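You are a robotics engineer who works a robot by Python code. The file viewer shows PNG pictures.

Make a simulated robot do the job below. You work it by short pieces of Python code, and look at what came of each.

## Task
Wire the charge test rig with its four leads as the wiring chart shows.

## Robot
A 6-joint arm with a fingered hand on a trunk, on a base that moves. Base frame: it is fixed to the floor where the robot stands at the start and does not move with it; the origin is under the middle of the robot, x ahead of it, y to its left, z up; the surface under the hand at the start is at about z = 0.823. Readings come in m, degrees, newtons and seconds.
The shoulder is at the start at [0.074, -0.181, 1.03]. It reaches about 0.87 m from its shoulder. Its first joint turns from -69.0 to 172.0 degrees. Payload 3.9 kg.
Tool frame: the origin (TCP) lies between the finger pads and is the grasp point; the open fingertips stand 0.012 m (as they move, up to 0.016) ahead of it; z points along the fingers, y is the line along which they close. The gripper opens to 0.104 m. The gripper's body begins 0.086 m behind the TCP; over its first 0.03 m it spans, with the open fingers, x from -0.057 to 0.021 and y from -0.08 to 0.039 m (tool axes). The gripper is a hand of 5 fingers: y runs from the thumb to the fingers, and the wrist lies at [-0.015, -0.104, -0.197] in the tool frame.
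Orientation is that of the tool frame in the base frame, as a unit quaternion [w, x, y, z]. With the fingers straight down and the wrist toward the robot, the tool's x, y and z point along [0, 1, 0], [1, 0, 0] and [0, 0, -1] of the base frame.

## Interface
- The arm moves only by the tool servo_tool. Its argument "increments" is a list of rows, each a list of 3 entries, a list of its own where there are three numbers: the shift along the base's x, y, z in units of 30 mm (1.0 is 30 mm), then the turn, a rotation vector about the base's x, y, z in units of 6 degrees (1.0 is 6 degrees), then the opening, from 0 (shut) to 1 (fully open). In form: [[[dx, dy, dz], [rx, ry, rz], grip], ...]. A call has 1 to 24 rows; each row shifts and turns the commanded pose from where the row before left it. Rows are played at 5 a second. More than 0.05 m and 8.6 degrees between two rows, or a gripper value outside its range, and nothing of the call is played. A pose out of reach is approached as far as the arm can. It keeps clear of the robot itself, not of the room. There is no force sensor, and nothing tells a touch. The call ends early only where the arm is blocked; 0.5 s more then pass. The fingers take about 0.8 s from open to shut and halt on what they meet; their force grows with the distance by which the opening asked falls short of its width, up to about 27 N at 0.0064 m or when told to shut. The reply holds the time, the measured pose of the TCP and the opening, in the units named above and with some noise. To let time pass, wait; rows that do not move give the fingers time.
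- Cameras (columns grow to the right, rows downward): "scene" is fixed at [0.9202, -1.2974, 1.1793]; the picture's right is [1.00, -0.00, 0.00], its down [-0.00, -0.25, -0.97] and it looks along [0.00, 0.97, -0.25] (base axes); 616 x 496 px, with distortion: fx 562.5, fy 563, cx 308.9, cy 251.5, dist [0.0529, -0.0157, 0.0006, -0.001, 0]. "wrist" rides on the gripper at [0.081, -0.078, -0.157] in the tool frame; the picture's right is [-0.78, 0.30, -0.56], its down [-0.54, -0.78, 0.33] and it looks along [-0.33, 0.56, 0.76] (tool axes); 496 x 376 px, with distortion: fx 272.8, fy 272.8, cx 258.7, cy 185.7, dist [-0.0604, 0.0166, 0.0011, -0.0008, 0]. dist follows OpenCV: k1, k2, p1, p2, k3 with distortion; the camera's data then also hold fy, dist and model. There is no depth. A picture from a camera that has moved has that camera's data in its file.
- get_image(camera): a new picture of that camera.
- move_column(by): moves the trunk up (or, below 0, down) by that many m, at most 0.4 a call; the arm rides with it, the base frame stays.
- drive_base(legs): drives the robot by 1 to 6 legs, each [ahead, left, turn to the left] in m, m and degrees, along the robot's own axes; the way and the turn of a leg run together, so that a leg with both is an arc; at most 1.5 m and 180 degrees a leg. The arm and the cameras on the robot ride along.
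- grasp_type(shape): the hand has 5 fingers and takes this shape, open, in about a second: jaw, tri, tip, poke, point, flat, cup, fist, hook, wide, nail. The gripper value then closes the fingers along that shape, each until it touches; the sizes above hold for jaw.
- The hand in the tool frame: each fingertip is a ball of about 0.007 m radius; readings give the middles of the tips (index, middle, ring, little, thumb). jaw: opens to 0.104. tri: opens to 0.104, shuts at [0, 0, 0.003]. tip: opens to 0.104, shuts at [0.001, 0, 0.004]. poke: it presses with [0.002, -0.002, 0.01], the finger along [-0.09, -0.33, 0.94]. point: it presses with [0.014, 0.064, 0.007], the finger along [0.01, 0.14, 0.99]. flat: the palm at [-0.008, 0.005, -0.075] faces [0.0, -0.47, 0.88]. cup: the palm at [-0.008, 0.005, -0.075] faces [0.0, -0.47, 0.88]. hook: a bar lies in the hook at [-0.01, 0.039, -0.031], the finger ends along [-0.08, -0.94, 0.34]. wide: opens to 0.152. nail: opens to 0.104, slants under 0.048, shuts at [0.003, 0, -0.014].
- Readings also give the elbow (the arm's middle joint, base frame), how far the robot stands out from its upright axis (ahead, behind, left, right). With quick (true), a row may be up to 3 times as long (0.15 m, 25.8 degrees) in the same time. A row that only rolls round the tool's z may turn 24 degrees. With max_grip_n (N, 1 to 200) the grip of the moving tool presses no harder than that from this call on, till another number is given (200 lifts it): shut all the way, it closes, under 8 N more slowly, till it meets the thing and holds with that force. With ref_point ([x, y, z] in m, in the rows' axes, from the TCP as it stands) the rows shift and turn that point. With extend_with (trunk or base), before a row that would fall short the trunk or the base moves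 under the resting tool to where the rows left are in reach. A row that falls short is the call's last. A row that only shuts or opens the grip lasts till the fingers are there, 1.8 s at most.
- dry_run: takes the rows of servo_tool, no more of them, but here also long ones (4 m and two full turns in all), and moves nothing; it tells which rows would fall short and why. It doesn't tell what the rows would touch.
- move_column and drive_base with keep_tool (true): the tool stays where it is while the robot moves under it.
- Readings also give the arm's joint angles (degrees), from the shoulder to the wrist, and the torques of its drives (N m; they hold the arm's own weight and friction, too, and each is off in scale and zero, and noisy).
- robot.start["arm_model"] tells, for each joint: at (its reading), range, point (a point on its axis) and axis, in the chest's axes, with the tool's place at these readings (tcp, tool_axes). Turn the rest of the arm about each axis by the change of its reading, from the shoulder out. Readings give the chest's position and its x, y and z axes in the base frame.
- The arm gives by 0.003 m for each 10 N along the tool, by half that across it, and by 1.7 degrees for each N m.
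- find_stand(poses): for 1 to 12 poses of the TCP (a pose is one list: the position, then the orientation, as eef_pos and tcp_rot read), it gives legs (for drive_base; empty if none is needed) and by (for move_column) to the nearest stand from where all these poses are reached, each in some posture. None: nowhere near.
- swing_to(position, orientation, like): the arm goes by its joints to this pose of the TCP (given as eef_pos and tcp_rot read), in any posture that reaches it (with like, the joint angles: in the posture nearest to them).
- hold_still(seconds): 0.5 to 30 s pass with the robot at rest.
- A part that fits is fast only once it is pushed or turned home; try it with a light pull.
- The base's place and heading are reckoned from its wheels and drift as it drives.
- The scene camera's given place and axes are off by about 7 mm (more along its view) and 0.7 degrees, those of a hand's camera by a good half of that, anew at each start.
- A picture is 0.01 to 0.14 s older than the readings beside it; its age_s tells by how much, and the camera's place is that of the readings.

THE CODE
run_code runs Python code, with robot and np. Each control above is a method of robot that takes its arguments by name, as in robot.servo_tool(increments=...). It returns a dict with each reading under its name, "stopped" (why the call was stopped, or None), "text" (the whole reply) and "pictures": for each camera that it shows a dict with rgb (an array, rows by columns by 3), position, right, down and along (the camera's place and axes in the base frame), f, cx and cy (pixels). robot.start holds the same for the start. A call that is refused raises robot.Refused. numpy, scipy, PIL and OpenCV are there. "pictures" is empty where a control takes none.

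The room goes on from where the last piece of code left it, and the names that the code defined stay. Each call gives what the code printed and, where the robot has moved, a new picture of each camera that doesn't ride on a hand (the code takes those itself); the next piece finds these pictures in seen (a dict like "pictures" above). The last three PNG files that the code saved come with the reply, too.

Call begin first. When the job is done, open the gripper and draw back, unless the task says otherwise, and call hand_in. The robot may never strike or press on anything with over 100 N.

Request:
begin()

```text
The code runs in /workdir/runs/start0.
time_s: 0.0
eef_pos: [0.5667, -0.3993, 0.938]
tcp_rot: [-0.001, 0.707, 0.708, 0.0]
grip_width: 0.1036
shape: jaw
fingertips: [[0.0059, 0.0579, 0.0028], [-0.0109, 0.0582, 0.0028], [-0.0279, 0.0596, -0.0005], [-0.0432, 0.0565, -0.0189], [0.0004, -0.0595, 0.0016]]
joint angles: [61.7, 38.8, 0.0, 107.5, 42.2, -113.9, 11.7]
joint torques: [9.87, 6.8, 0.14, 3.16, -0.62, 0.68, -0.14]
elbow: [0.2846, -0.3875, 0.8819]
trunk travel left (down, up): [-0.15, 0.307]
robot x, y, heading: [-0.0001, -0.0001, -0.3]
stands out: [0.643, 0.284, 0.284, 0.464]
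chest position: [0.037, -0.0035, 1.0392]
chest axes: [[0.9693, 0.0008, -0.2458], [0.0, 1.0, 0.0034], [0.2458, -0.0033, 0.9693]]
at 0 s; pictures: scene
```

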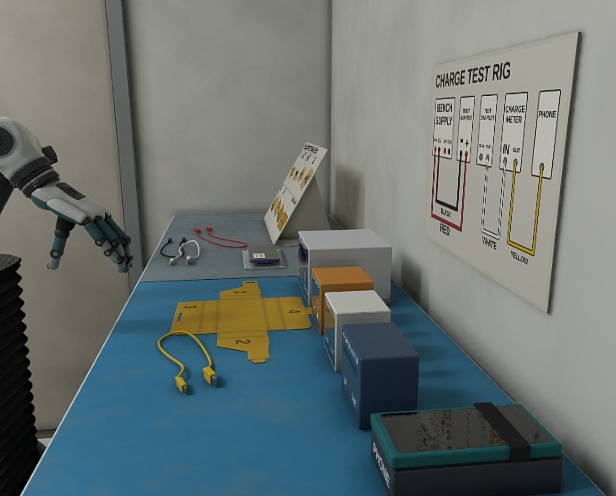

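```python
import json
for k,v in robot.start.items():
    if k!='pictures': print(k, v)
from PIL import Image
p=robot.start['pictures']['scene']
print({k:v for k,v in p.items() if k!='rgb'})
Image.fromarray(p['rgb']).resize((1848,1488),Image.LANCZOS).save('s.png')
r=robot.get_image(camera='wrist')
print(r['text'])
p=r['pictures']['wrist']
print({k:v for k,v in p.items() if k!='rgb'})
Image.fromarray(p['rgb']).resize((992,752),Image.LANCZOS).save('w.png')
```

```text
stopped None
text time_s: 0.0
eef_pos: [0.5667, -0.3993, 0.938]
tcp_rot: [-0.001, 0.707, 0.708, 0.0]
grip_width: 0.1036
shape: jaw
fingertips: [[0.0059, 0.0579, 0.0028], [-0.0109, 0.0582, 0.0028], [-0.0279, 0.0596, -0.0005], [-0.0432, 0.0565, -0.0189], [0.0004, -0.0595, 0.0016]]
joint angles: [61.7, 38.8, 0.0, 107.5, 42.2, -113.9, 11.7]
joint torques: [9.87, 6.8, 0.14, 3.16, -0.62, 0.68, -0.14]
elbow: [0.2846, -0.3875, 0.8819]
trunk travel left (down, up): [-0.15, 0.307]
robot x, y, heading: [-0.0001, -0.0001, -0.3]
stands out: [0.643, 0.284, 0.284, 0.464]
chest position: [0.037, -0.0035, 1.0392]
chest axes: [[0.9693, 0.0008, -0.2458], [0.0, 1.0, 0.0034], [0.2458, -0.0033, 0.9693]]
time_s 0.0
eef_pos [0.5667, -0.3993, 0.938]
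tcp_rot [-0.001, 0.707, 0.708, 0.0]
grip_width 0.1036
shape jaw
fingertips [[0.0059, 0.0579, 0.0028], [-0.0109, 0.0582, 0.0028], [-0.0279, 0.0596, -0.0005], [-0.0432, 0.0565, -0.0189], [0.0004, -0.0595, 0.0016]]
joint angles [61.7, 38.8, 0.0, 107.5, 42.2, -113.9, 11.7]
joint torques [9.87, 6.8, 0.14, 3.16, -0.62, 0.68, -0.14]
elbow [0.2846, -0.3875, 0.8819]
trunk travel left (down, up) [-0.15, 0.307]
robot x, y, heading [-0.0001, -0.0001, -0.3]
stands out [0.643, 0.284, 0.284, 0.464]
chest position [0.037, -0.0035, 1.0392]
chest axes [[0.9693, 0.0008, -0.2458], [0.0, 1.0, 0.0034], [0.2458, -0.0033, 0.9693]]
arm_model {'at': [61.67, 38.79, 0.0, 107.48, 42.24, -113.85, 11.74], 'range': [[-66.0, 170.0], [-23.0, 147.0], [0.0, 0.0], [2.0, 144.0], [-164.0, 164.0], [-115.0, 115.0], [-172.0, 172.0]], 'point': [[0.0368, -0.1081, 0.0009], [0.0367, -0.1778, 0.0011], [0.1049, -0.2402, -0.0352], [0.2781, -0.3857, -0.0937], [0.3255, -0.385, -0.004], [0.3836, -0.406, 0.2021], [0.4266, -0.4063, 0.1677]], 'axis': [[-0.0008, -1.0, 0.0033], [-0.4722, -0.0025, -0.8815], [0.0, 0.0, 0.0], [-0.5529, -0.778, 0.2983], [0.2441, 0.1911, 0.9507], [0.1262, -0.9783, 0.1643], [0.7807, -0.0042, -0.6249]], 'slides': [False, False, False, False, False, False, False], 'tcp': [0.5336, -0.3921, 0.0367], 'tool_axes': [[0.0009, 1.0, -0.0055], [0.9689, 0.0005, 0.2474], [0.2474, -0.0056, -0.9689]]}
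{'position': array([ 0.9202, -1.2974,  1.1793]), 'right': array([ 1.e+00, -8.e-04,  0.e+00]), 'down': array([-2.000e-04, -2.518e-01, -9.678e-01]), 'along': array([ 8.000e-04,  9.678e-01, -2.518e-01]), 'f': 562.5, 'cx': 308.9, 'cy': 251.5, 'fy': 563.0, 'dist': array([ 0.0529, -0.0157,  0.0006, -0.001 ,  0.    ]), 'model': 'radial', 'age_s': 0.108}
taken
{'position': array([ 0.4882, -0.3177,  1.0953]), 'right': array([ 0.2962, -0.7767,  0.5559]), 'down': array([-0.7779, -0.5339, -0.3314]), 'along': array([ 0.5542, -0.3342, -0.7624]), 'f': 272.8, 'cx': 258.7, 'cy': 185.7, 'fy': 272.8, 'dist': array([-0.0604,  0.0166,  0.0011, -0.0008,  0.    ]), 'model': 'radial', 'age_s': 0.111}
at 0 s; pictures: s.png, w.png
```

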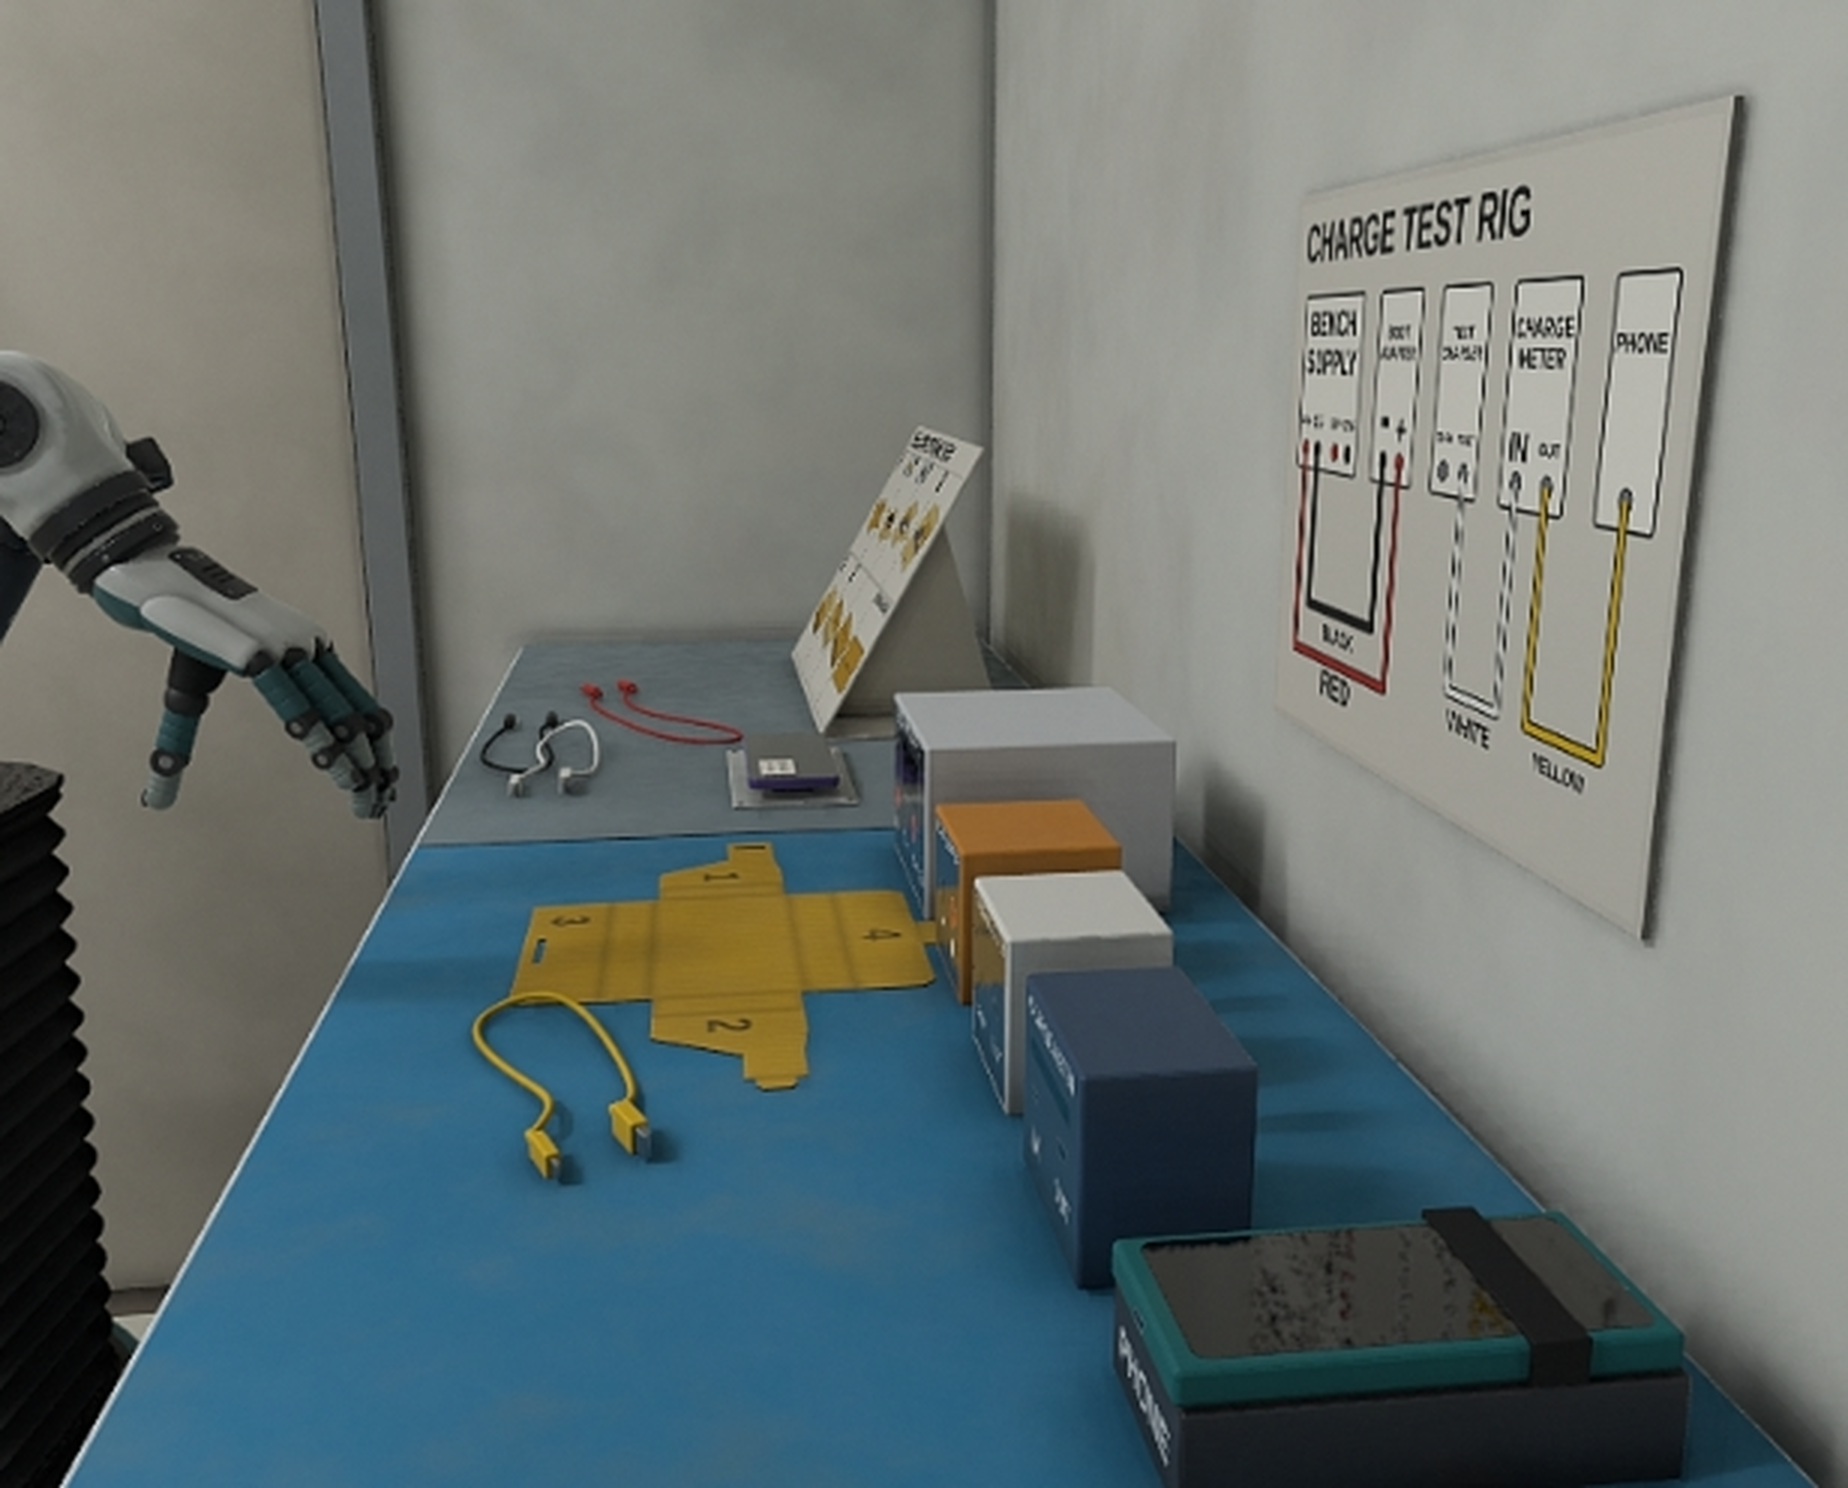

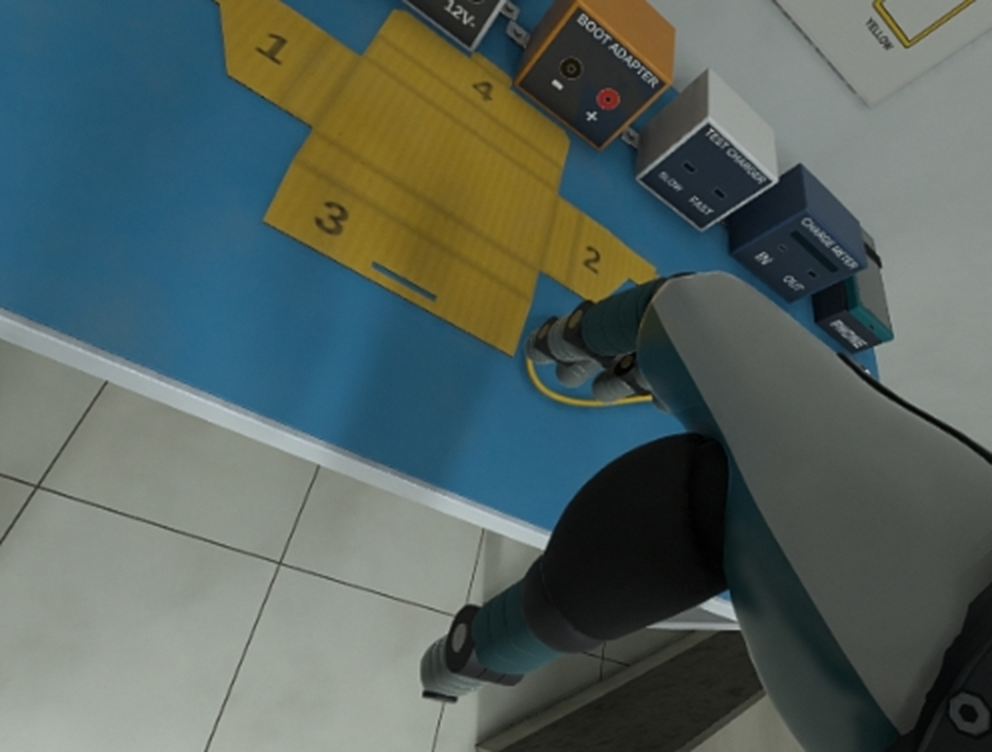

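```python
lib = r'''
import numpy as np, cv2, time, pickle
from PIL import Image
from scipy.spatial.transform import Rotation as Rot
np.set_printoptions(precision=4, suppress=True, linewidth=160)
def Kof(p): return np.array([[p['f'],0,p['cx']],[0,p.get('fy',p['f']),p['cy']],[0,0,1.]])
def Rc(p): return np.array([p['right'],p['down'],p['along']],float).T
def ray(p,uv):
    n=cv2.undistortPointsIter(np.array([[uv]],float),Kof(p),np.array(p['dist'],float),None,None,(3,50,1e-9))[0,0]
    d=Rc(p)@np.array([n[0],n[1],1.]); return np.array(p['position'],float), d/np.linalg.norm(d)
def onplane(p,uv,val=0.823,ax=2):
    o,d=ray(p,uv); return o+d*(val-o[ax])/d[ax]
def proj(p,X):
    X=np.atleast_2d(np.array(X,float)); c=(X-np.array(p['position']))@Rc(p)
    return cv2.projectPoints(c,np.zeros(3),np.zeros(3),Kof(p),np.array(p['dist'],float))[0][:,0]
def tri(obs):
    A=np.zeros((3,3));b=np.zeros(3)
    for p,uv in obs:
        o,d=ray(p,uv);M=np.eye(3)-np.outer(d,d);A+=M;b+=M@o
    X=np.linalg.solve(A,b)
    return X,[np.round(proj(p,X)[0]-np.array(uv),2) for p,uv in obs]
def q2R(q): return Rot.from_quat([q[1],q[2],q[3],q[0]]).as_matrix()
def R2q(R):
    q=Rot.from_matrix(R).as_quat(); return [float(q[3]),float(q[0]),float(q[1]),float(q[2])]
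def Rx(a): return Rot.from_euler('x',a,degrees=True).as_matrix()
def Ry(a): return Rot.from_euler('y',a,degrees=True).as_matrix()
def Rz(a): return Rot.from_euler('z',a,degrees=True).as_matrix()
R0=np.array([[0,1,0],[1,0,0],[0,0,-1.]]).T
def save(p,name,s=2,box=None,grid=0,gain=1.0,gamma=1.0):
    im=p['rgb'] if isinstance(p,dict) else p
    x0=y0=0
    if box is not None:
        x0,y0,x1,y1=[int(v) for v in box]; x0=max(x0,0); y0=max(y0,0); im=im[y0:y1,x0:x1]
    im=np.clip(255*(gain*im/255.)**gamma,0,255).astype(np.uint8)
    im=cv2.resize(im,None,fx=s,fy=s,interpolation=cv2.INTER_CUBIC)
    if grid:
        im=np.ascontiguousarray(im)
        for x in range((x0//grid+1)*grid,x0+im.shape[1]//s,grid):
            X=int((x-x0+.5)*s); cv2.line(im,(X,0),(X,8),(255,255,0),1); cv2.putText(im,str(x),(X-12,20),0,.4,(255,255,0),1)
        for y in range((y0//grid+1)*grid,y0+im.shape[0]//s,grid):
            Y=int((y-y0+.5)*s); cv2.line(im,(0,Y),(8,Y),(255,255,0),1); cv2.putText(im,str(y),(10,Y+4),0,.4,(255,255,0),1)
    if name: Image.fromarray(im).save(name)
    return im
'''
open('lib.py','w').write(lib); exec(lib)
S0=robot.start['pictures']['scene']; W0=p
for n,uv in dict(yA=(630,1140),yC=(545,1165),w1=(515,790),w2=(567,785),k1=(510,722),k2=(550,720),r1=(592,692),r2=(627,688),
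   meterBL=(1080,1288),meterBR=(1025,1160),chg1=(1008,1112),chg2=(974,1030),boot=(962,1002),sup=(925,918),edge1=(420,845),edge2=(65,1485),edge3=(525,645),wall=(1175,840),wall2=(1810,1485),ph=(1115,1380)).items():
    print(n,onplane(S0,(uv[0]/3-1/3,uv[1]/3-1/3)))
```

```text
yA [ 0.788  -0.6083  0.823 ]
yC [ 0.7552 -0.6307  0.823 ]
w1 [ 0.6015 -0.0336  0.823 ]
w2 [ 0.6386 -0.0193  0.823 ]
k1 [0.5438 0.1928 0.823 ]
k2 [0.5781 0.2006 0.823 ]
r1 [0.5935 0.3188 0.823 ]
r2 [0.6244 0.3372 0.823 ]
meterBL [ 0.9783 -0.727   0.823 ]
meterBR [ 0.9632 -0.6275  0.823 ]
chg1 [ 0.958  -0.5819  0.823 ]
chg2 [ 0.9448 -0.4896  0.823 ]
boot [ 0.9393 -0.4529  0.823 ]
sup [ 0.9194 -0.3225  0.823 ]
edge1 [ 0.5691 -0.1738  0.823 ]
edge2 [ 0.6509 -0.8328  0.823 ]
edge3 [0.4728 0.5616 0.823 ]
wall [ 1.0949 -0.1636  0.823 ]
wall2 [ 1.197  -0.8337  0.823 ]
ph [ 0.9854 -0.7835  0.823 ]
at 0 s; pictures: none, as the robot has not moved
```

```python
lib2 = r'''
class St: pass
if 'G' not in globals():
    G=St(); G.r=robot.start; G.grip=1.0; G.cp=np.array(robot.start['eef_pos']); G.cR=q2R(robot.start['tcp_rot']); G.pics={}
def upd(r,sync=False):
    G.r=r
    if sync: G.cp=np.array(r['eef_pos']); G.cR=q2R(r['tcp_rot'])
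    return r
def pos(): return np.array(G.r['eef_pos'])
def rot(): return q2R(G.r['tcp_rot'])
def stat():
    r=G.r; e=Rot.from_matrix(rot()@G.cR.T).as_rotvec(degrees=True)
    print('t',r['time_s'],'pos',pos(),'err mm',np.round((pos()-G.cp)*1e3,1),'deg',np.round(e,1),'w',r['grip_width'],'q',r['joint angles'],'stop',r.get('stopped'))
def rows_to(p,R,grip,step=0.02,astep=5,p0=None,R0_=None,n=None):
    p0=G.cp if p0 is None else p0; Ra=G.cR if R0_ is None else R0_
    dp=np.array(p)-p0; rv=Rot.from_matrix(R@Ra.T).as_rotvec(degrees=True)
    if n is None: n=max(1,int(np.ceil(np.linalg.norm(dp)/step-1e-6)),int(np.ceil(np.linalg.norm(rv)/astep-1e-6)))
    return [[list(map(float,dp/n/0.03)),list(map(float,rv/n/6)),float(grip)] for i in range(n)]
def play(rows,verbose=True,**kw):
    for i in range(0,len(rows),24):
        ch=rows[i:i+24]
        r=robot.servo_tool(increments=ch,**kw); upd(r)
        for a in ch:
            G.cp=G.cp+np.array(a[0])*0.03; G.cR=Rot.from_rotvec(np.array(a[1])*6,degrees=True).as_matrix()@G.cR
        G.grip=ch[-1][2]
        if r['stopped']:
            print('STOPPED',r['stopped']); stat(); upd(r,True); return r
    if verbose: stat()
    return r
def go(p=None,R=None,grip=None,step=0.02,astep=5,verbose=True,n=None,**kw):
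    p=G.cp if p is None else np.array(p,float); R=G.cR if R is None else R; grip=G.grip if grip is None else grip
    return play(rows_to(p,R,grip,step,astep,n=n),verbose,**kw)
def dry(p,R,n=6):
    r=robot.dry_run(increments=rows_to(p,R,G.grip,n=n)); print(r['text']); return r
def pic(name=None,cam='wrist'):
    r=robot.get_image(camera=cam); p=dict(r['pictures'][cam]); p['tp']=pos(); p['tR']=rot(); p['tips']=np.array(G.r['fingertips'])
    if name: G.pics[name]=p
    return p
CAMP=np.array([0.081,-0.078,-0.157])
'''
open('lib2.py','w').write(lib2); exec(lib2)
CAMR=q2R(robot.start['tcp_rot']).T@Rc(W0); CAMP=q2R(robot.start['tcp_rot']).T@(W0['position']-np.array(robot.start['eef_pos']))
print(CAMR,CAMP)
R=Rz(25)@Ry(-40)@R0
dry([0.72,-0.42,1.12],R)
```

```text
[[-0.7763 -0.5333 -0.3361]
 [ 0.2943 -0.7782  0.5548]
 [-0.5574  0.3317  0.7611]] [ 0.0819 -0.0786 -0.1571]
every row is in reach
fingertips at the last pose, as now bent (base frame): [[0.759, -0.393, 1.157], [0.767, -0.408, 1.157], [0.772, -0.424, 1.16], [0.766, -0.444, 1.173], [0.68, -0.436, 1.082]]
at 0 s; pictures: scene
```

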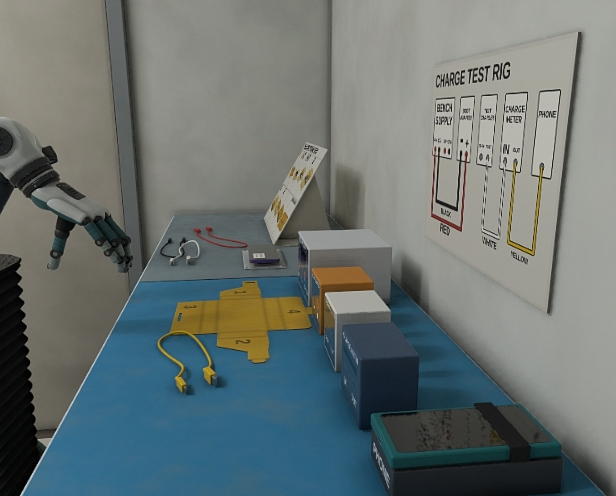

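```python
go([0.6,-0.41,1.0])
go([0.80,-0.42,1.06],Rz(15)@Ry(-45)@R0)
p=pic('chart1'); save(p,'w.png',3)
print(p['position'],p['along'])
```

```text
t 1.4 pos [ 0.578  -0.403   0.9606] err mm [-22.    7.  -39.4] deg [ 0.1 -0.7 -0.1] w 0.1036 q [67.2, 36.3, 0.0, 103.1, 39.3, -115.5, 8.6] stop None
t 4.1 pos [ 0.7775 -0.411   1.0226] err mm [-22.5   9.  -37.4] deg [ 0.2 -0.5  0.3] w 0.1036 q [75.6, 32.0, 0.0, 71.2, 55.4, -58.1, -24.3] stop None
[ 0.5963 -0.3779  1.0765] [ 0.9878 -0.0744 -0.1366]
at 4 s; pictures: scene, w.png
```

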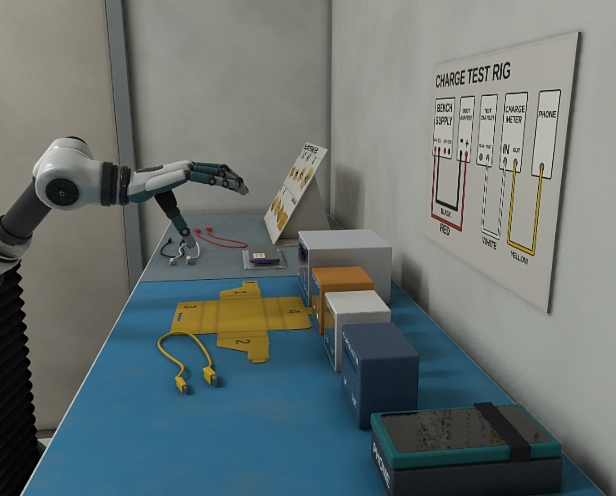

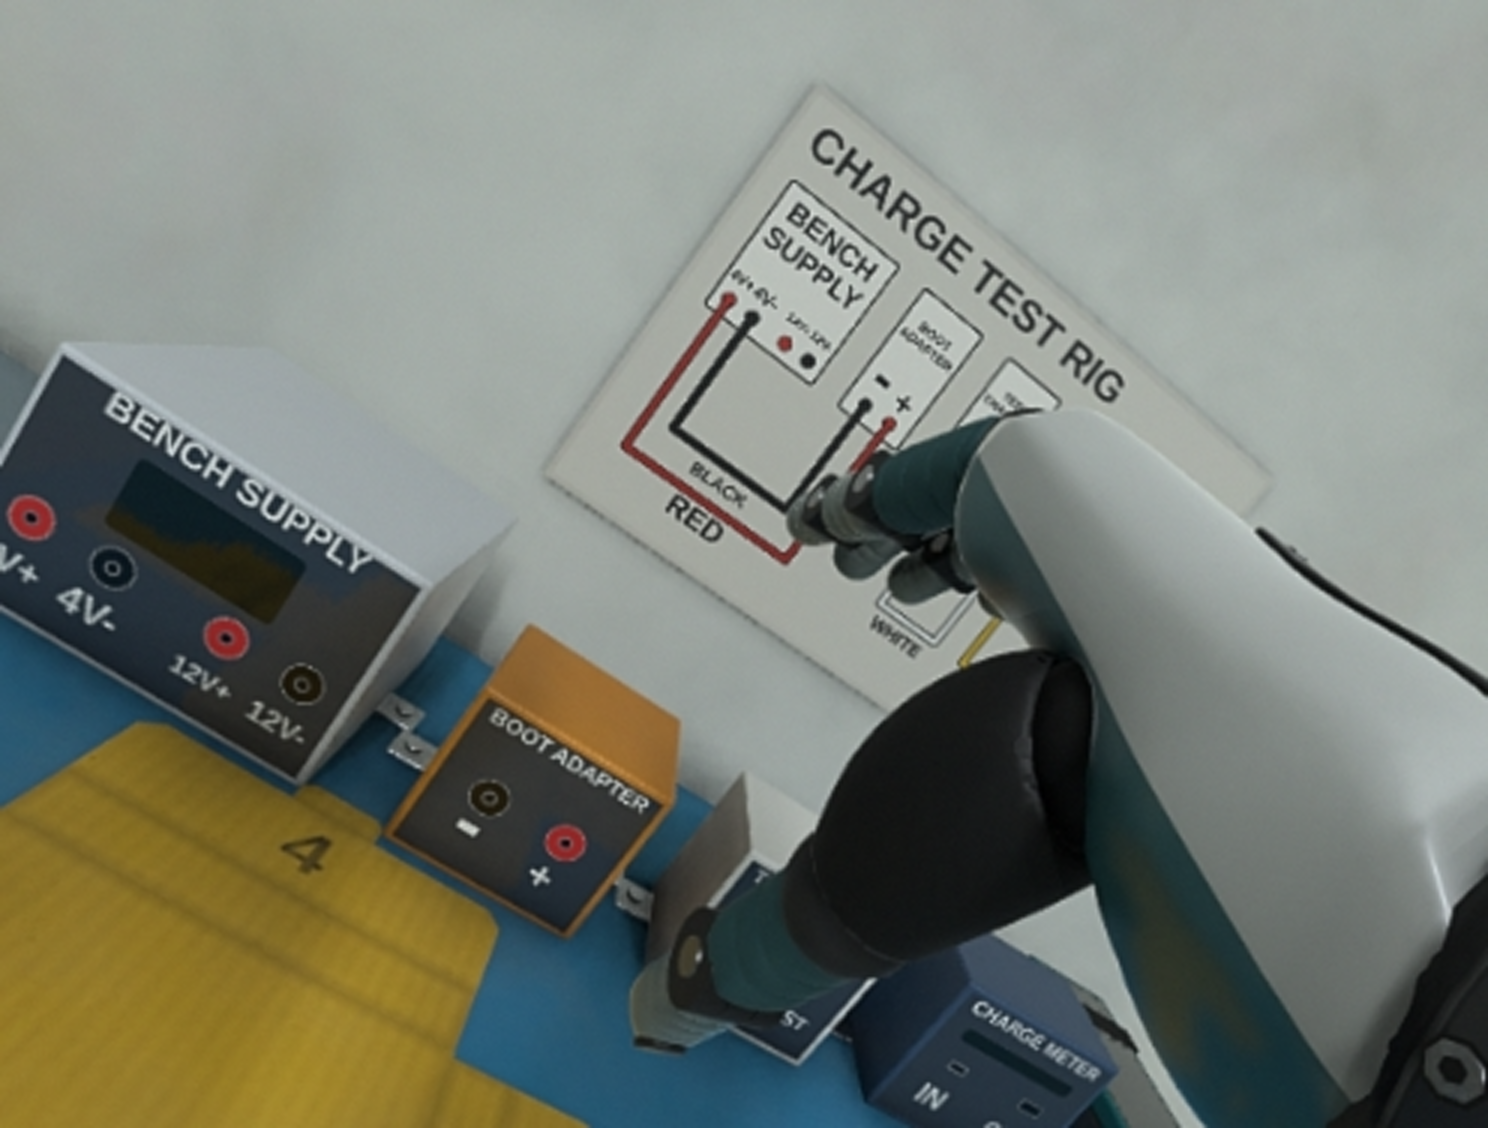

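```python
print(G.r['text'])
upd(G.r,True)
def play(rows,verbose=True,**kw):
    for i in range(0,len(rows),24):
        ch=rows[i:i+24]
        r=robot.servo_tool(increments=ch,**kw); upd(r)
        for a in ch:
            G.cp=G.cp+np.array(a[0])*0.03; G.cR=Rot.from_rotvec(np.array(a[1])*6,degrees=True).as_matrix()@G.cR
        G.grip=ch[-1][2]
        extra=[l for l in r['text'].split('\n') if l.split(':')[0] not in KEYS]
        if extra: print('MSG',extra)
        if r['stopped'] or np.linalg.norm(pos()-G.cp)>0.012 or np.linalg.norm(Rot.from_matrix(rot()@G.cR.T).as_rotvec(degrees=True))>5:
            print('STOPPED/SHORT',r['stopped']); stat(); upd(r,True); G.bad=True; return r
    G.bad=False
    if verbose: stat()
    return r
KEYS=set(robot.start.keys())
go([0.80,-0.62,1.04],Rz(5)@Ry(-45)@R0)
p=pic('chart2'); save(p,'w.png',3)
```

```text
time_s: 4.1
eef_pos: [0.7775, -0.411, 1.0226]
tcp_rot: [0.234, 0.56, 0.733, 0.308]
grip_width: 0.1036
shape: jaw
fingertips: [[0.0059, 0.0579, 0.0028], [-0.0109, 0.0582, 0.0028], [-0.0279, 0.0596, -0.0005], [-0.0432, 0.0565, -0.0189], [0.0004, -0.0595, 0.0016]]
joint angles: [75.6, 32.0, 0.0, 71.2, 55.4, -58.1, -24.3]
joint torques: [13.66, 5.26, 0.12, 5.03, 0.05, 1.06, -0.16]
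elbow: [0.3352, -0.3571, 0.9211]
joints allow a turn about the tool's z of: [130.0, -30.0]
trunk travel left (down, up): [-0.15, 0.307]
robot x, y, heading: [-0.0001, -0.0001, -0.3]
stands out: [0.837, 0.284, 0.284, 0.534]
chest position: [0.0391, -0.0038, 1.0387]
chest axes: [[0.9692, 0.0008, -0.2464], [0.0, 1.0, 0.0034], [0.2464, -0.0033, 0.9692]]
MSG ['out of reach, approached as far as the arm can: row 7 (row 7: the arm is stretched; short by 0.017 m and 1.0 degrees)', "joints allow a turn about the tool's z of: [0.0, 0.0]"]
STOPPED/SHORT None
t 6.2 pos [ 0.7947 -0.5298  1.0314] err mm [-5.3 90.2 -8.6] deg [-0.1 -0.2  4.4] w 0.1036 q [104.2, 35.0, 0.0, 22.1, 60.2, -52.8, -54.6] stop None
at 6 s; pictures: scene, w.png
```

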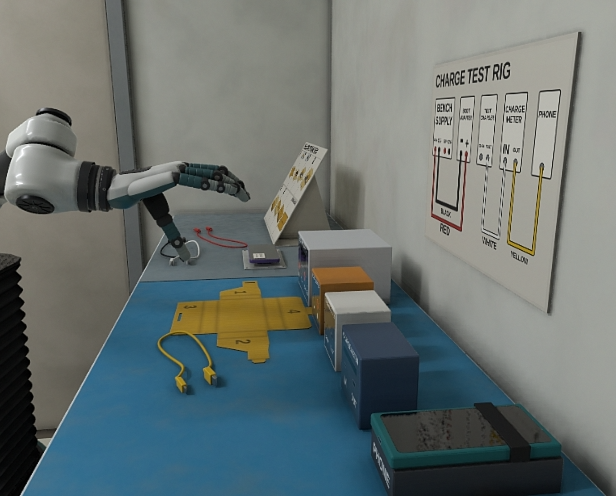

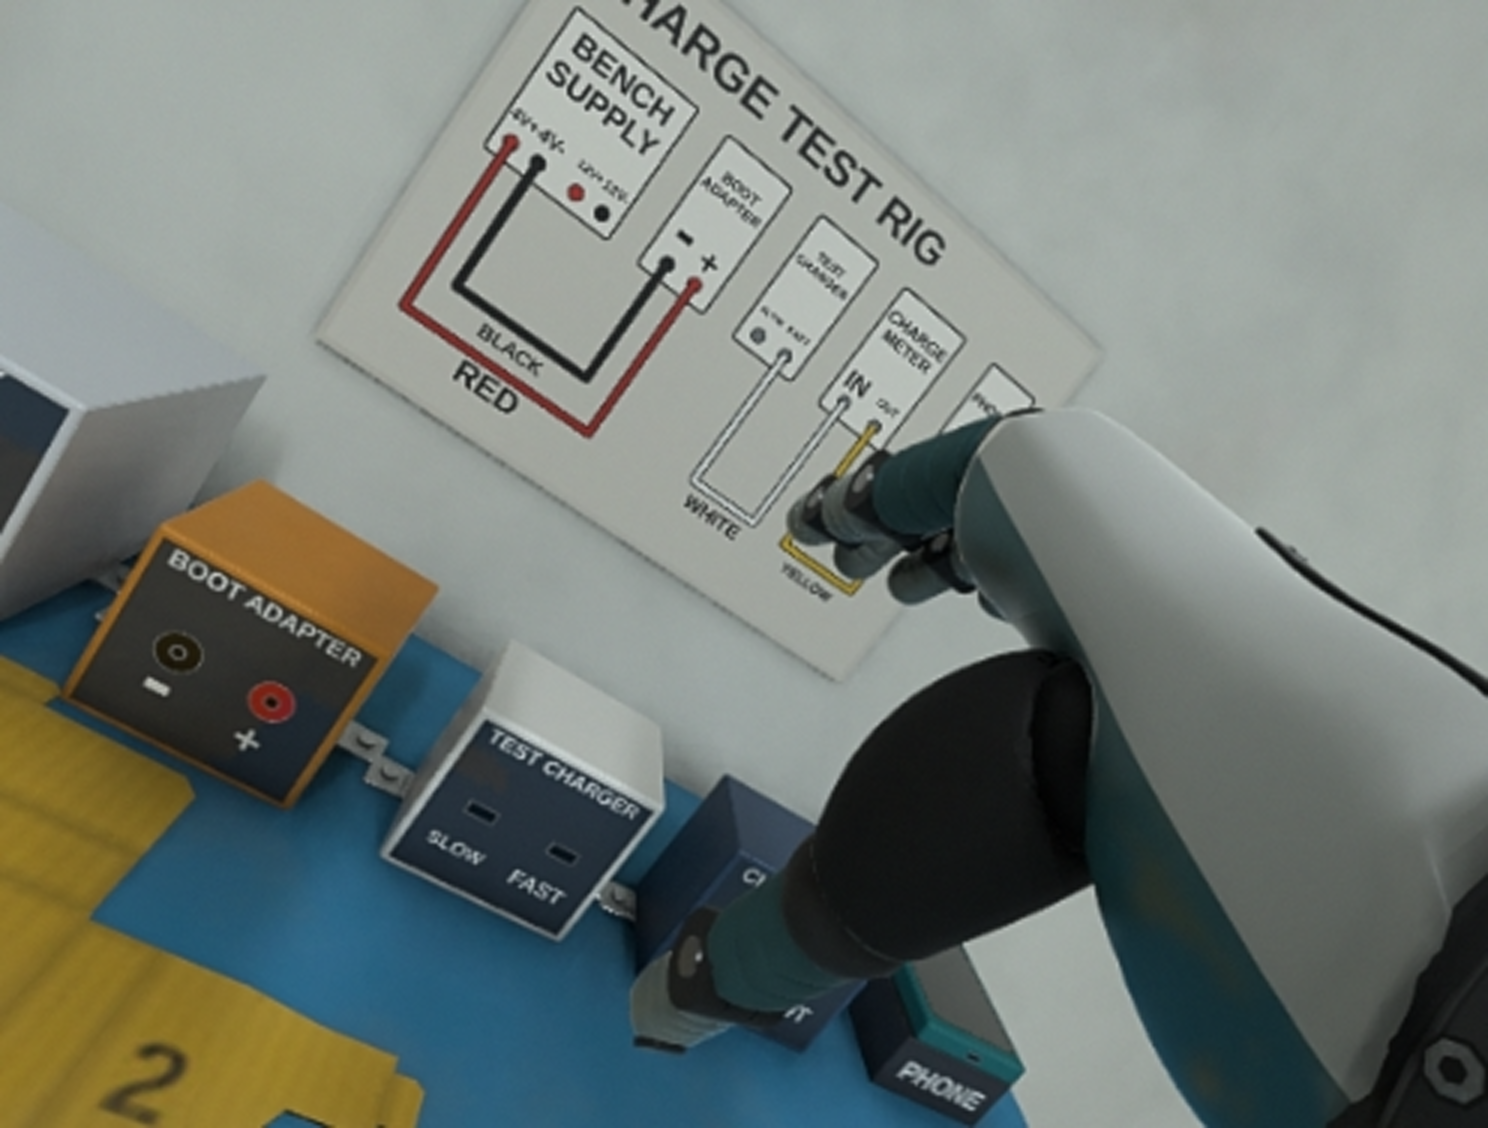

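```python
def avgpic(cam,n=6,name=None):
    ps=[pic(None,cam) for i in range(n)]
    p=dict(ps[-1]); p['rgb']=np.mean([q['rgb'].astype(np.float32) for q in ps],0)
    for k in ('position','right','down','along'): p[k]=np.mean([q[k] for q in ps],0)
    if name: G.pics[name]=p
    return p
S=avgpic('scene',6,'S0')
a=save(S,None,10,(150,320,240,405)); b=save(S,None,9,(150,215,260,280))
Image.fromarray(a).save('a.png'); Image.fromarray(b).save('b.png')
go([0.72,-0.5,1.0],Rz(0)@Ry(-15)@R0)
for sh in ('tip','tri','nail'):
    r=upd(robot.grasp_type(shape=sh)); print(sh,r['fingertips'],r['grip_width'])
    for g in (0.3,0.15,0.0):
        go(grip=g,verbose=False); print(g,G.r['fingertips'],G.r['grip_width'])
```

```text
MSG ["joints allow a turn about the tool's z of: [90.0, -20.0]"]
t 8.3 pos [ 0.717  -0.4989  0.9995] err mm [-3.   1.1 -0.5] deg [-0.  -0.3  0.2] w 0.1036 q [89.7, 31.1, 0.0, 57.4, 28.4, -84.8, -16.4] stop None
tip [[0.0002, 0.0579, 0.0032], [-0.0094, -0.0031, -0.0447], [-0.0246, -0.0081, -0.051], [-0.0368, -0.0089, -0.0561], [0.0004, -0.0595, 0.0016]] 0.1035
MSG ["joints allow a turn about the tool's z of: [90.0, -20.0]"]
0.3 [[0.0001, 0.0217, 0.0038], [-0.0096, -0.0025, -0.047], [-0.0251, -0.0063, -0.0558], [-0.036, -0.0087, -0.0622], [-0.0006, -0.022, 0.0024]] 0.0288
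MSG ["joints allow a turn about the tool's z of: [90.0, -20.0]"]
0.15 [[0.0006, 0.0132, 0.004], [-0.0094, -0.0036, -0.0468], [-0.0258, -0.0065, -0.0541], [-0.0364, -0.008, -0.0624], [0.0008, -0.0161, 0.0032]] 0.0156
MSG ["joints allow a turn about the tool's z of: [90.0, -20.0]"]
0.0 [[0.0019, 0.0028, 0.0036], [-0.0089, -0.0045, -0.0507], [-0.0257, -0.0071, -0.0575], [-0.0357, -0.008, -0.0654], [-0.0018, -0.0032, 0.002]] 0.0
tri [[0.0083, 0.0563, 0.0043], [-0.0089, 0.0513, 0.0034], [-0.0251, -0.0066, -0.0555], [-0.036, -0.008, -0.0628], [-0.0006, -0.0525, 0.0044]] 0.0957
MSG ["joints allow a turn about the tool's z of: [90.0, -20.0]"]
0.3 [[0.0085, 0.0215, 0.0033], [-0.0085, 0.0221, 0.004], [-0.025, -0.0073, -0.055], [-0.036, -0.0085, -0.0613], [-0.0001, -0.0228, 0.0029]] 0.0291
MSG ["joints allow a turn about the tool's z of: [90.0, -20.0]"]
0.15 [[0.008, 0.0144, 0.0037], [-0.0089, 0.0145, 0.0041], [-0.0257, -0.0073, -0.0567], [-0.036, -0.0085, -0.0613], [0.0002, -0.0135, 0.0018]] 0.0146
MSG ["joints allow a turn about the tool's z of: [90.0, -20.0]"]
0.0 [[0.0089, 0.0039, 0.0033], [-0.0098, 0.0026, 0.0035], [-0.0245, -0.0066, -0.058], [-0.0357, -0.0079, -0.0641], [-0.0003, -0.0015, 0.0017]] 0.0001
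nail [[0.0009, 0.0582, 0.0029], [-0.0091, -0.0039, -0.0472], [-0.0249, -0.0066, -0.0552], [-0.036, -0.008, -0.0628], [0.0004, -0.0531, 0.0031]] 0.0933
MSG ["joints allow a turn about the tool's z of: [90.0, -20.0]"]
0.3 [[0.0022, 0.0216, -0.0142], [-0.0091, -0.0039, -0.0472], [-0.0245, -0.0065, -0.0545], [-0.0367, -0.0089, -0.0615], [0.002, -0.0229, -0.0155]] 0.0302
MSG ["joints allow a turn about the tool's z of: [90.0, -20.0]"]
0.15 [[0.0027, 0.0149, -0.0136], [-0.0091, -0.0039, -0.0472], [-0.0245, -0.0065, -0.0545], [-0.037, -0.008, -0.0607], [0.0027, -0.0159, -0.0147]] 0.0158
MSG ["joints allow a turn about the tool's z of: [90.0, -20.0]"]
0.0 [[0.0049, 0.004, -0.0147], [-0.0093, -0.004, -0.0472], [-0.0247, -0.0067, -0.0563], [-0.036, -0.0078, -0.0621], [0.0025, -0.0062, -0.0157]] 0.0001
at 24 s; pictures: scene, a.png, b.png
```

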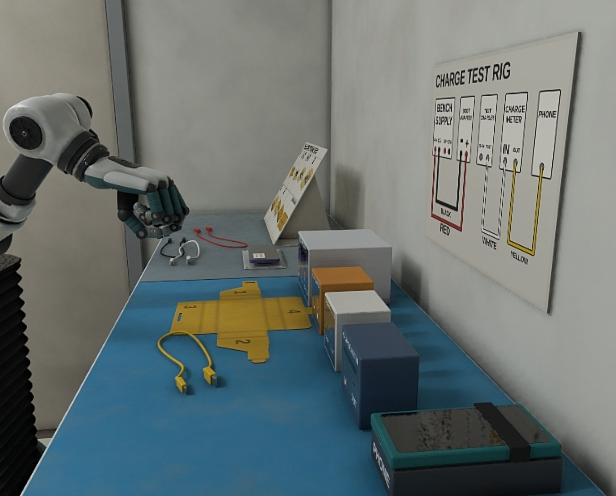

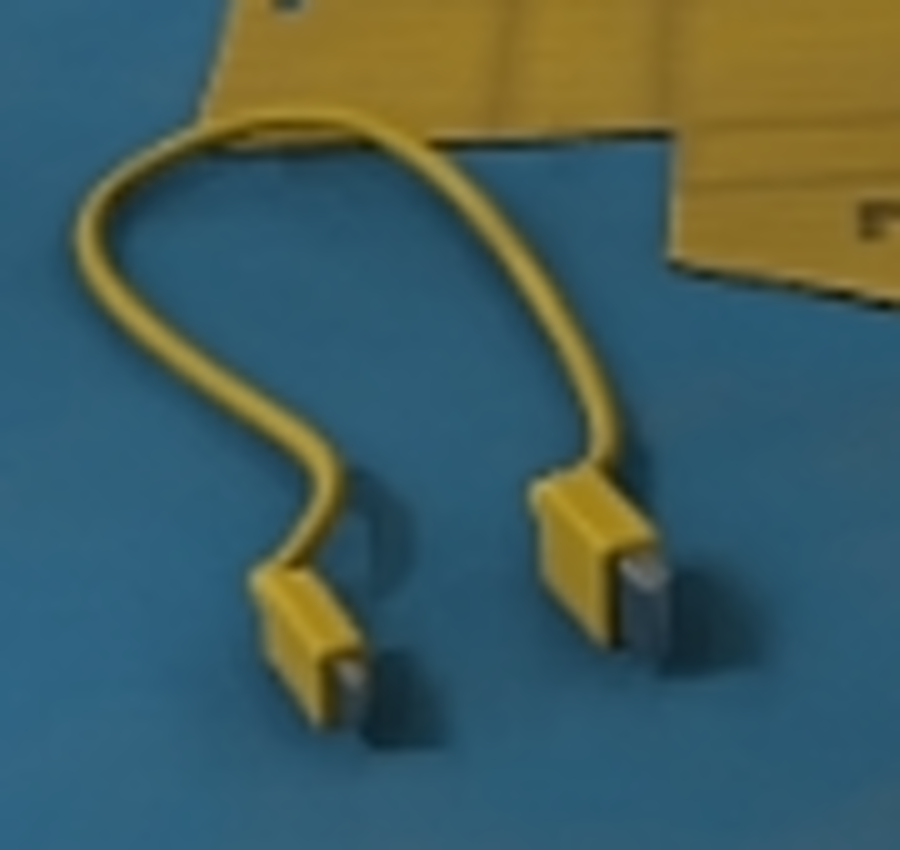

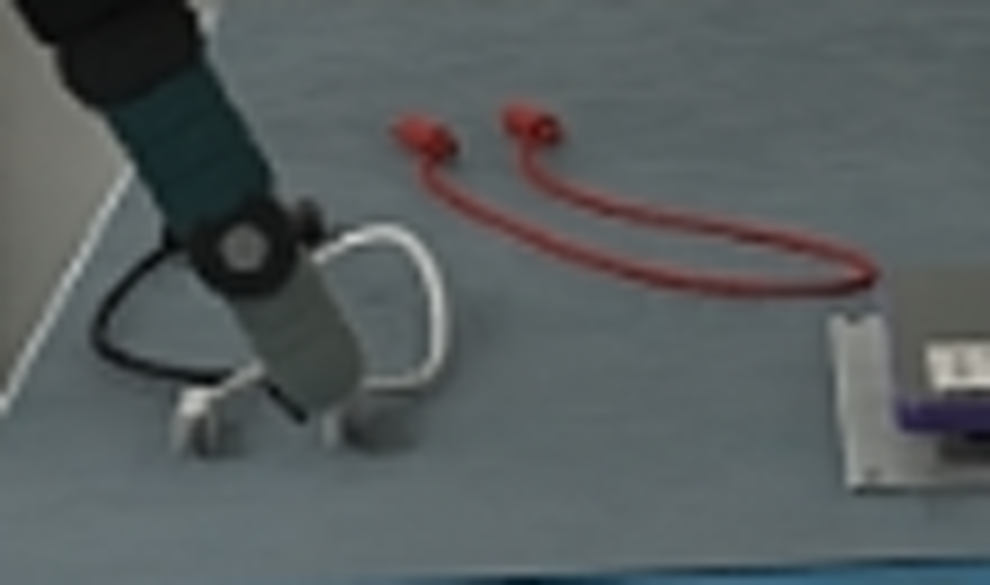

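```python
lib3=r'''
AM=robot.start['arm_model']
AT=np.array(AM['at']);PT=np.array(AM['point']);AX=np.array(AM['axis']);RNG=np.array(AM['range'])
JI=[0,1,3,4,5,6]
def _rv(a,t):
    a=a/np.linalg.norm(a);K=np.array([[0,-a[2],a[1]],[a[2],0,-a[0]],[-a[1],a[0],0]]);return np.eye(3)+np.sin(t)*K+(1-np.cos(t))*K@K
_TA=np.array(AM['tool_axes']).T; _u,_s,_v=np.linalg.svd(_TA); _TA=_u@_v
def fk(q,full=False):
    R=np.eye(3);t=np.zeros(3);pts=[];axs=[]
    for j in JI:
        pts.append(R@PT[j]+t);axs.append(R@AX[j])
        Rj=_rv(AX[j],np.radians(q[j]-AT[j])); t=t+R@(PT[j]-Rj@PT[j]); R=R@Rj
    p=R@np.array(AM['tcp'])+t; Rt=R@_TA
    return (p,Rt,np.array(pts),np.array(axs)) if full else (p,Rt)
def chest(r=None):
    r=G.r if r is None else r
    return np.array(r['chest position']),np.array(r['chest axes']).T
def ik(p,R,q0,ch=None,it=60):
    cp,cR=chest() if ch is None else ch
    pl=cR.T@(np.array(p)-cp);Rl=cR.T@R;q=np.array(q0,float)
    for i in range(it):
        a,b,pts,axs=fk(q,True)
        e=np.r_[pl-a,0.3*Rot.from_matrix(Rl@b.T).as_rotvec()]
        if np.linalg.norm(e)<1e-4: break
        J=np.vstack([np.cross(axs,a-pts).T,0.3*axs.T])
        d=J.T@np.linalg.solve(J@J.T+1e-4*np.eye(6),e); d*=min(1,0.5/np.abs(d).max())
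        q[JI]+=np.degrees(d); q=np.clip(q,RNG[:,0],RNG[:,1])
    return q,np.linalg.norm(e)
def margin(q): return min(min(q[j]-RNG[j,0],RNG[j,1]-q[j]) for j in JI)
def armpts(q,ch=None):
    cp,cR=chest() if ch is None else ch
    return fk(q,True)[2]@cR.T+cp
def chest_at(x,y,h,base=None):
    r=G.r if base is None else base
    cp,cR=chest(r);x0,y0,h0=r['robot x, y, heading'];D=Rz(h-h0)
    return D@(cp-[x0,y0,0])+[x,y,0],D@cR
def drive_to(x,y,h,**kw):
    x0,y0,h0=G.r['robot x, y, heading']
    legs=[]
    d=Rz(-h0)@np.array([x-x0,y-y0,0])
    if np.hypot(d[0],d[1])>0.003: legs.append([float(d[0]),float(d[1]),0.])
    if abs(h-h0)>0.5: legs.append([0.,0.,float(h-h0)])
    r=upd(robot.drive_base(legs=legs,**kw),True); print('base',r['robot x, y, heading'],r['stopped'],[l for l in r['text'].split('\n') if l.split(':')[0] not in KEYS]); stat(); return r
'''
open('lib3.py','w').write(lib3); exec(lib3)
KEYS.add("joints allow a turn about the tool's z of")
cp,cR=chest(); a,b=fk(G.r['joint angles']); print(cR@a+cp,pos(),Rot.from_matrix(cR@b@rot().T).as_rotvec(degrees=True))
upd(robot.grasp_type(shape='tip'))
go([0.68,-0.5,1.02],grip=1.0)
drive_to(0.2,-0.25,0)
```

```text
[ 0.7137 -0.4945  1.0048] [ 0.7172 -0.499   0.9995] [-0.1709 -0.0327 -0.0349]
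t 26.2 pos [ 0.6791 -0.4986  1.0199] err mm [-0.9  1.4 -0.1] deg [-0.  -0.3  0.2] w 0.0983 q [85.2, 35.3, 0.0, 70.1, 33.2, -92.2, -11.6] stop None
base [0.2016, -0.2422, 0.1] None []
t 28.7 pos [ 0.878  -0.7414  1.0198] err mm [0. 0. 0.] deg [0. 0. 0.] w 0.0983 q [85.4, 35.3, 0.0, 69.9, 33.1, -92.3, -11.7] stop None
at 29 s; pictures: scene
```

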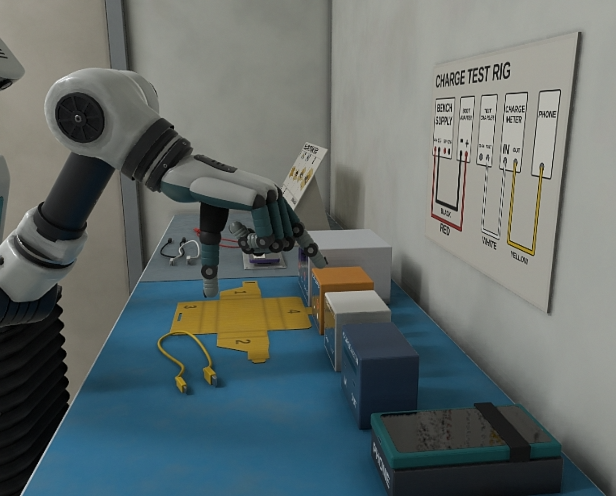

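```python
r=upd(robot.move_column(by=0.2),True); print(r['text'])
for yaw in (0,-30,-60,-90,30,60,90):
  for tilt in (0,-20):
    R=Rz(yaw)@Ry(tilt)@R0
    q,e=ik([0.77,-0.62,0.88],R,G.r['joint angles']); print(yaw,tilt,np.round(q),round(e,4),round(margin(q)),armpts(q)[2])
```

```text
time_s: 31.9
eef_pos: [0.8778, -0.7423, 1.2183]
tcp_rot: [0.091, 0.701, 0.702, 0.093]
grip_width: 0.0983
shape: tip
fingertips: [[-0.0003, 0.0593, 0.0024], [-0.0095, -0.004, -0.0466], [-0.0247, -0.0067, -0.0563], [-0.0368, -0.008, -0.0621], [0.0004, -0.0587, 0.0016]]
joint angles: [83.2, 28.9, 0.0, 47.3, 25.4, -81.0, -19.5]
joint torques: [13.57, 1.69, 0.19, 5.76, -0.35, 0.71, -0.09]
elbow: [0.5063, -0.584, 1.2302]
trunk travel left (down, up): [-0.35, 0.107]
robot x, y, heading: [0.2016, -0.2422, 0.1]
stands out: [0.746, 0.322, 0.293, 0.562]
chest position: [0.1809, -0.2461, 1.2457]
chest axes: [[0.9994, -0.0002, -0.0344], [0.0003, 1.0, 0.0037], [0.0344, -0.0037, 0.9994]]
0 0 [ 28.  23.   0.  87.  24. -76.  -1.] 0.0 39 [ 0.3775 -0.5546  0.9845]
0 -20 [ 13.  27.   0.  97.  25. -50.   4.] 0.0 47 [ 0.3044 -0.5753  0.9621]
-30 0 [ 29.  15.   0.  85.  -3. -79.  27.] 0.0 36 [ 0.3891 -0.5076  0.9728]
-30 -20 [ 17.  12.   0.  92. -18. -58.  35.] 0.0 35 [ 0.3293 -0.4926  0.9395]
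-60 0 [ 34.   8.   0.  75. -24. -86.  54.] 0.0 29 [ 0.4187 -0.4693  0.9842]
-60 -20 [ 26.   3.   0.  77. -47. -71.  63.] 0.0001 26 [ 0.3803 -0.4392  0.9555]
-90 0 [ 44.   5.   0.  58. -34. -96.  82.] 0.0 19 [ 0.46   -0.4511  1.0191]
-90 -20 [ 41.  -0.   0.  50. -57. -90.  90.] 0.0 23 [ 0.4517 -0.4219  1.0089]
30 0 [ 34.  29.   0.  78.  47. -81. -34.] 0.0 34 [ 0.3961 -0.5826  1.0137]
30 -20 [ 21.  38.   0.  85.  70. -58. -39.] 0.0001 57 [ 0.3311 -0.6276  1.008 ]
60 0 [ 48.  28.   0.  56.  55. -93. -70.] 0.0 22 [ 0.4486 -0.5776  1.0618]
60 -20 [ 46.  34.   0.  48.  80. -88. -80.] 0.0 27 [ 0.4307 -0.6099  1.0703]
90 0 [  74.   22.    0.   10.   39.  -99. -114.] 0.0332 8 [ 0.5188 -0.5485  1.1799]
90 -20 [  69.   26.    0.   14.   59. -112. -115.] 0.0819 3 [ 0.5038 -0.5689  1.158 ]
at 32 s; pictures: scene
```

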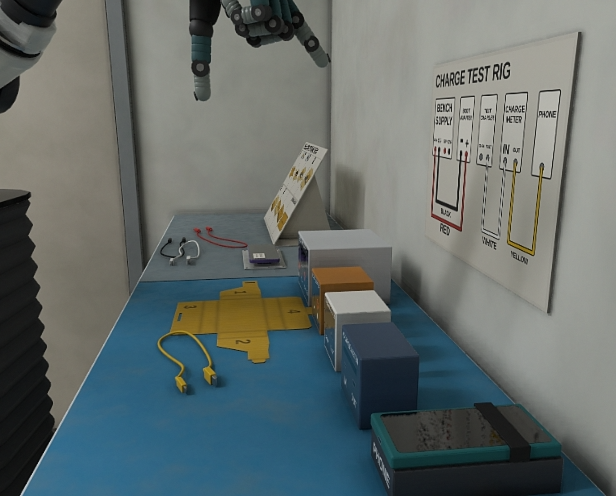

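```python
go([0.75,-0.68,1.0],R0)
go([0.745,-0.68,0.875])
p=avgpic('wrist',4,'y1'); save(p,'a.png',3,grid=50)
uv=proj(p,[0.77,-0.61,0.83])[0]; print(uv)
save(p,'b.png',8,(uv[0]-70,uv[1]-60,uv[0]+70,uv[1]+60),grid=10)
```

```text
t 35.0 pos [ 0.7491 -0.6779  1.0014] err mm [-0.9  2.1  1.4] deg [-0.1 -0.4 -0. ] w 0.0983 q [33.6, 37.9, 0.0, 95.6, 37.4, -88.9, 3.3] stop None
t 36.9 pos [ 0.7457 -0.6782  0.8754] err mm [0.7 1.8 0.4] deg [-0.  -0.3 -0. ] w 0.0983 q [23.0, 33.4, 0.0, 88.0, 33.6, -72.2, -1.2] stop None
[168.9097 179.02  ]
at 37 s; pictures: scene, a.png, b.png
```

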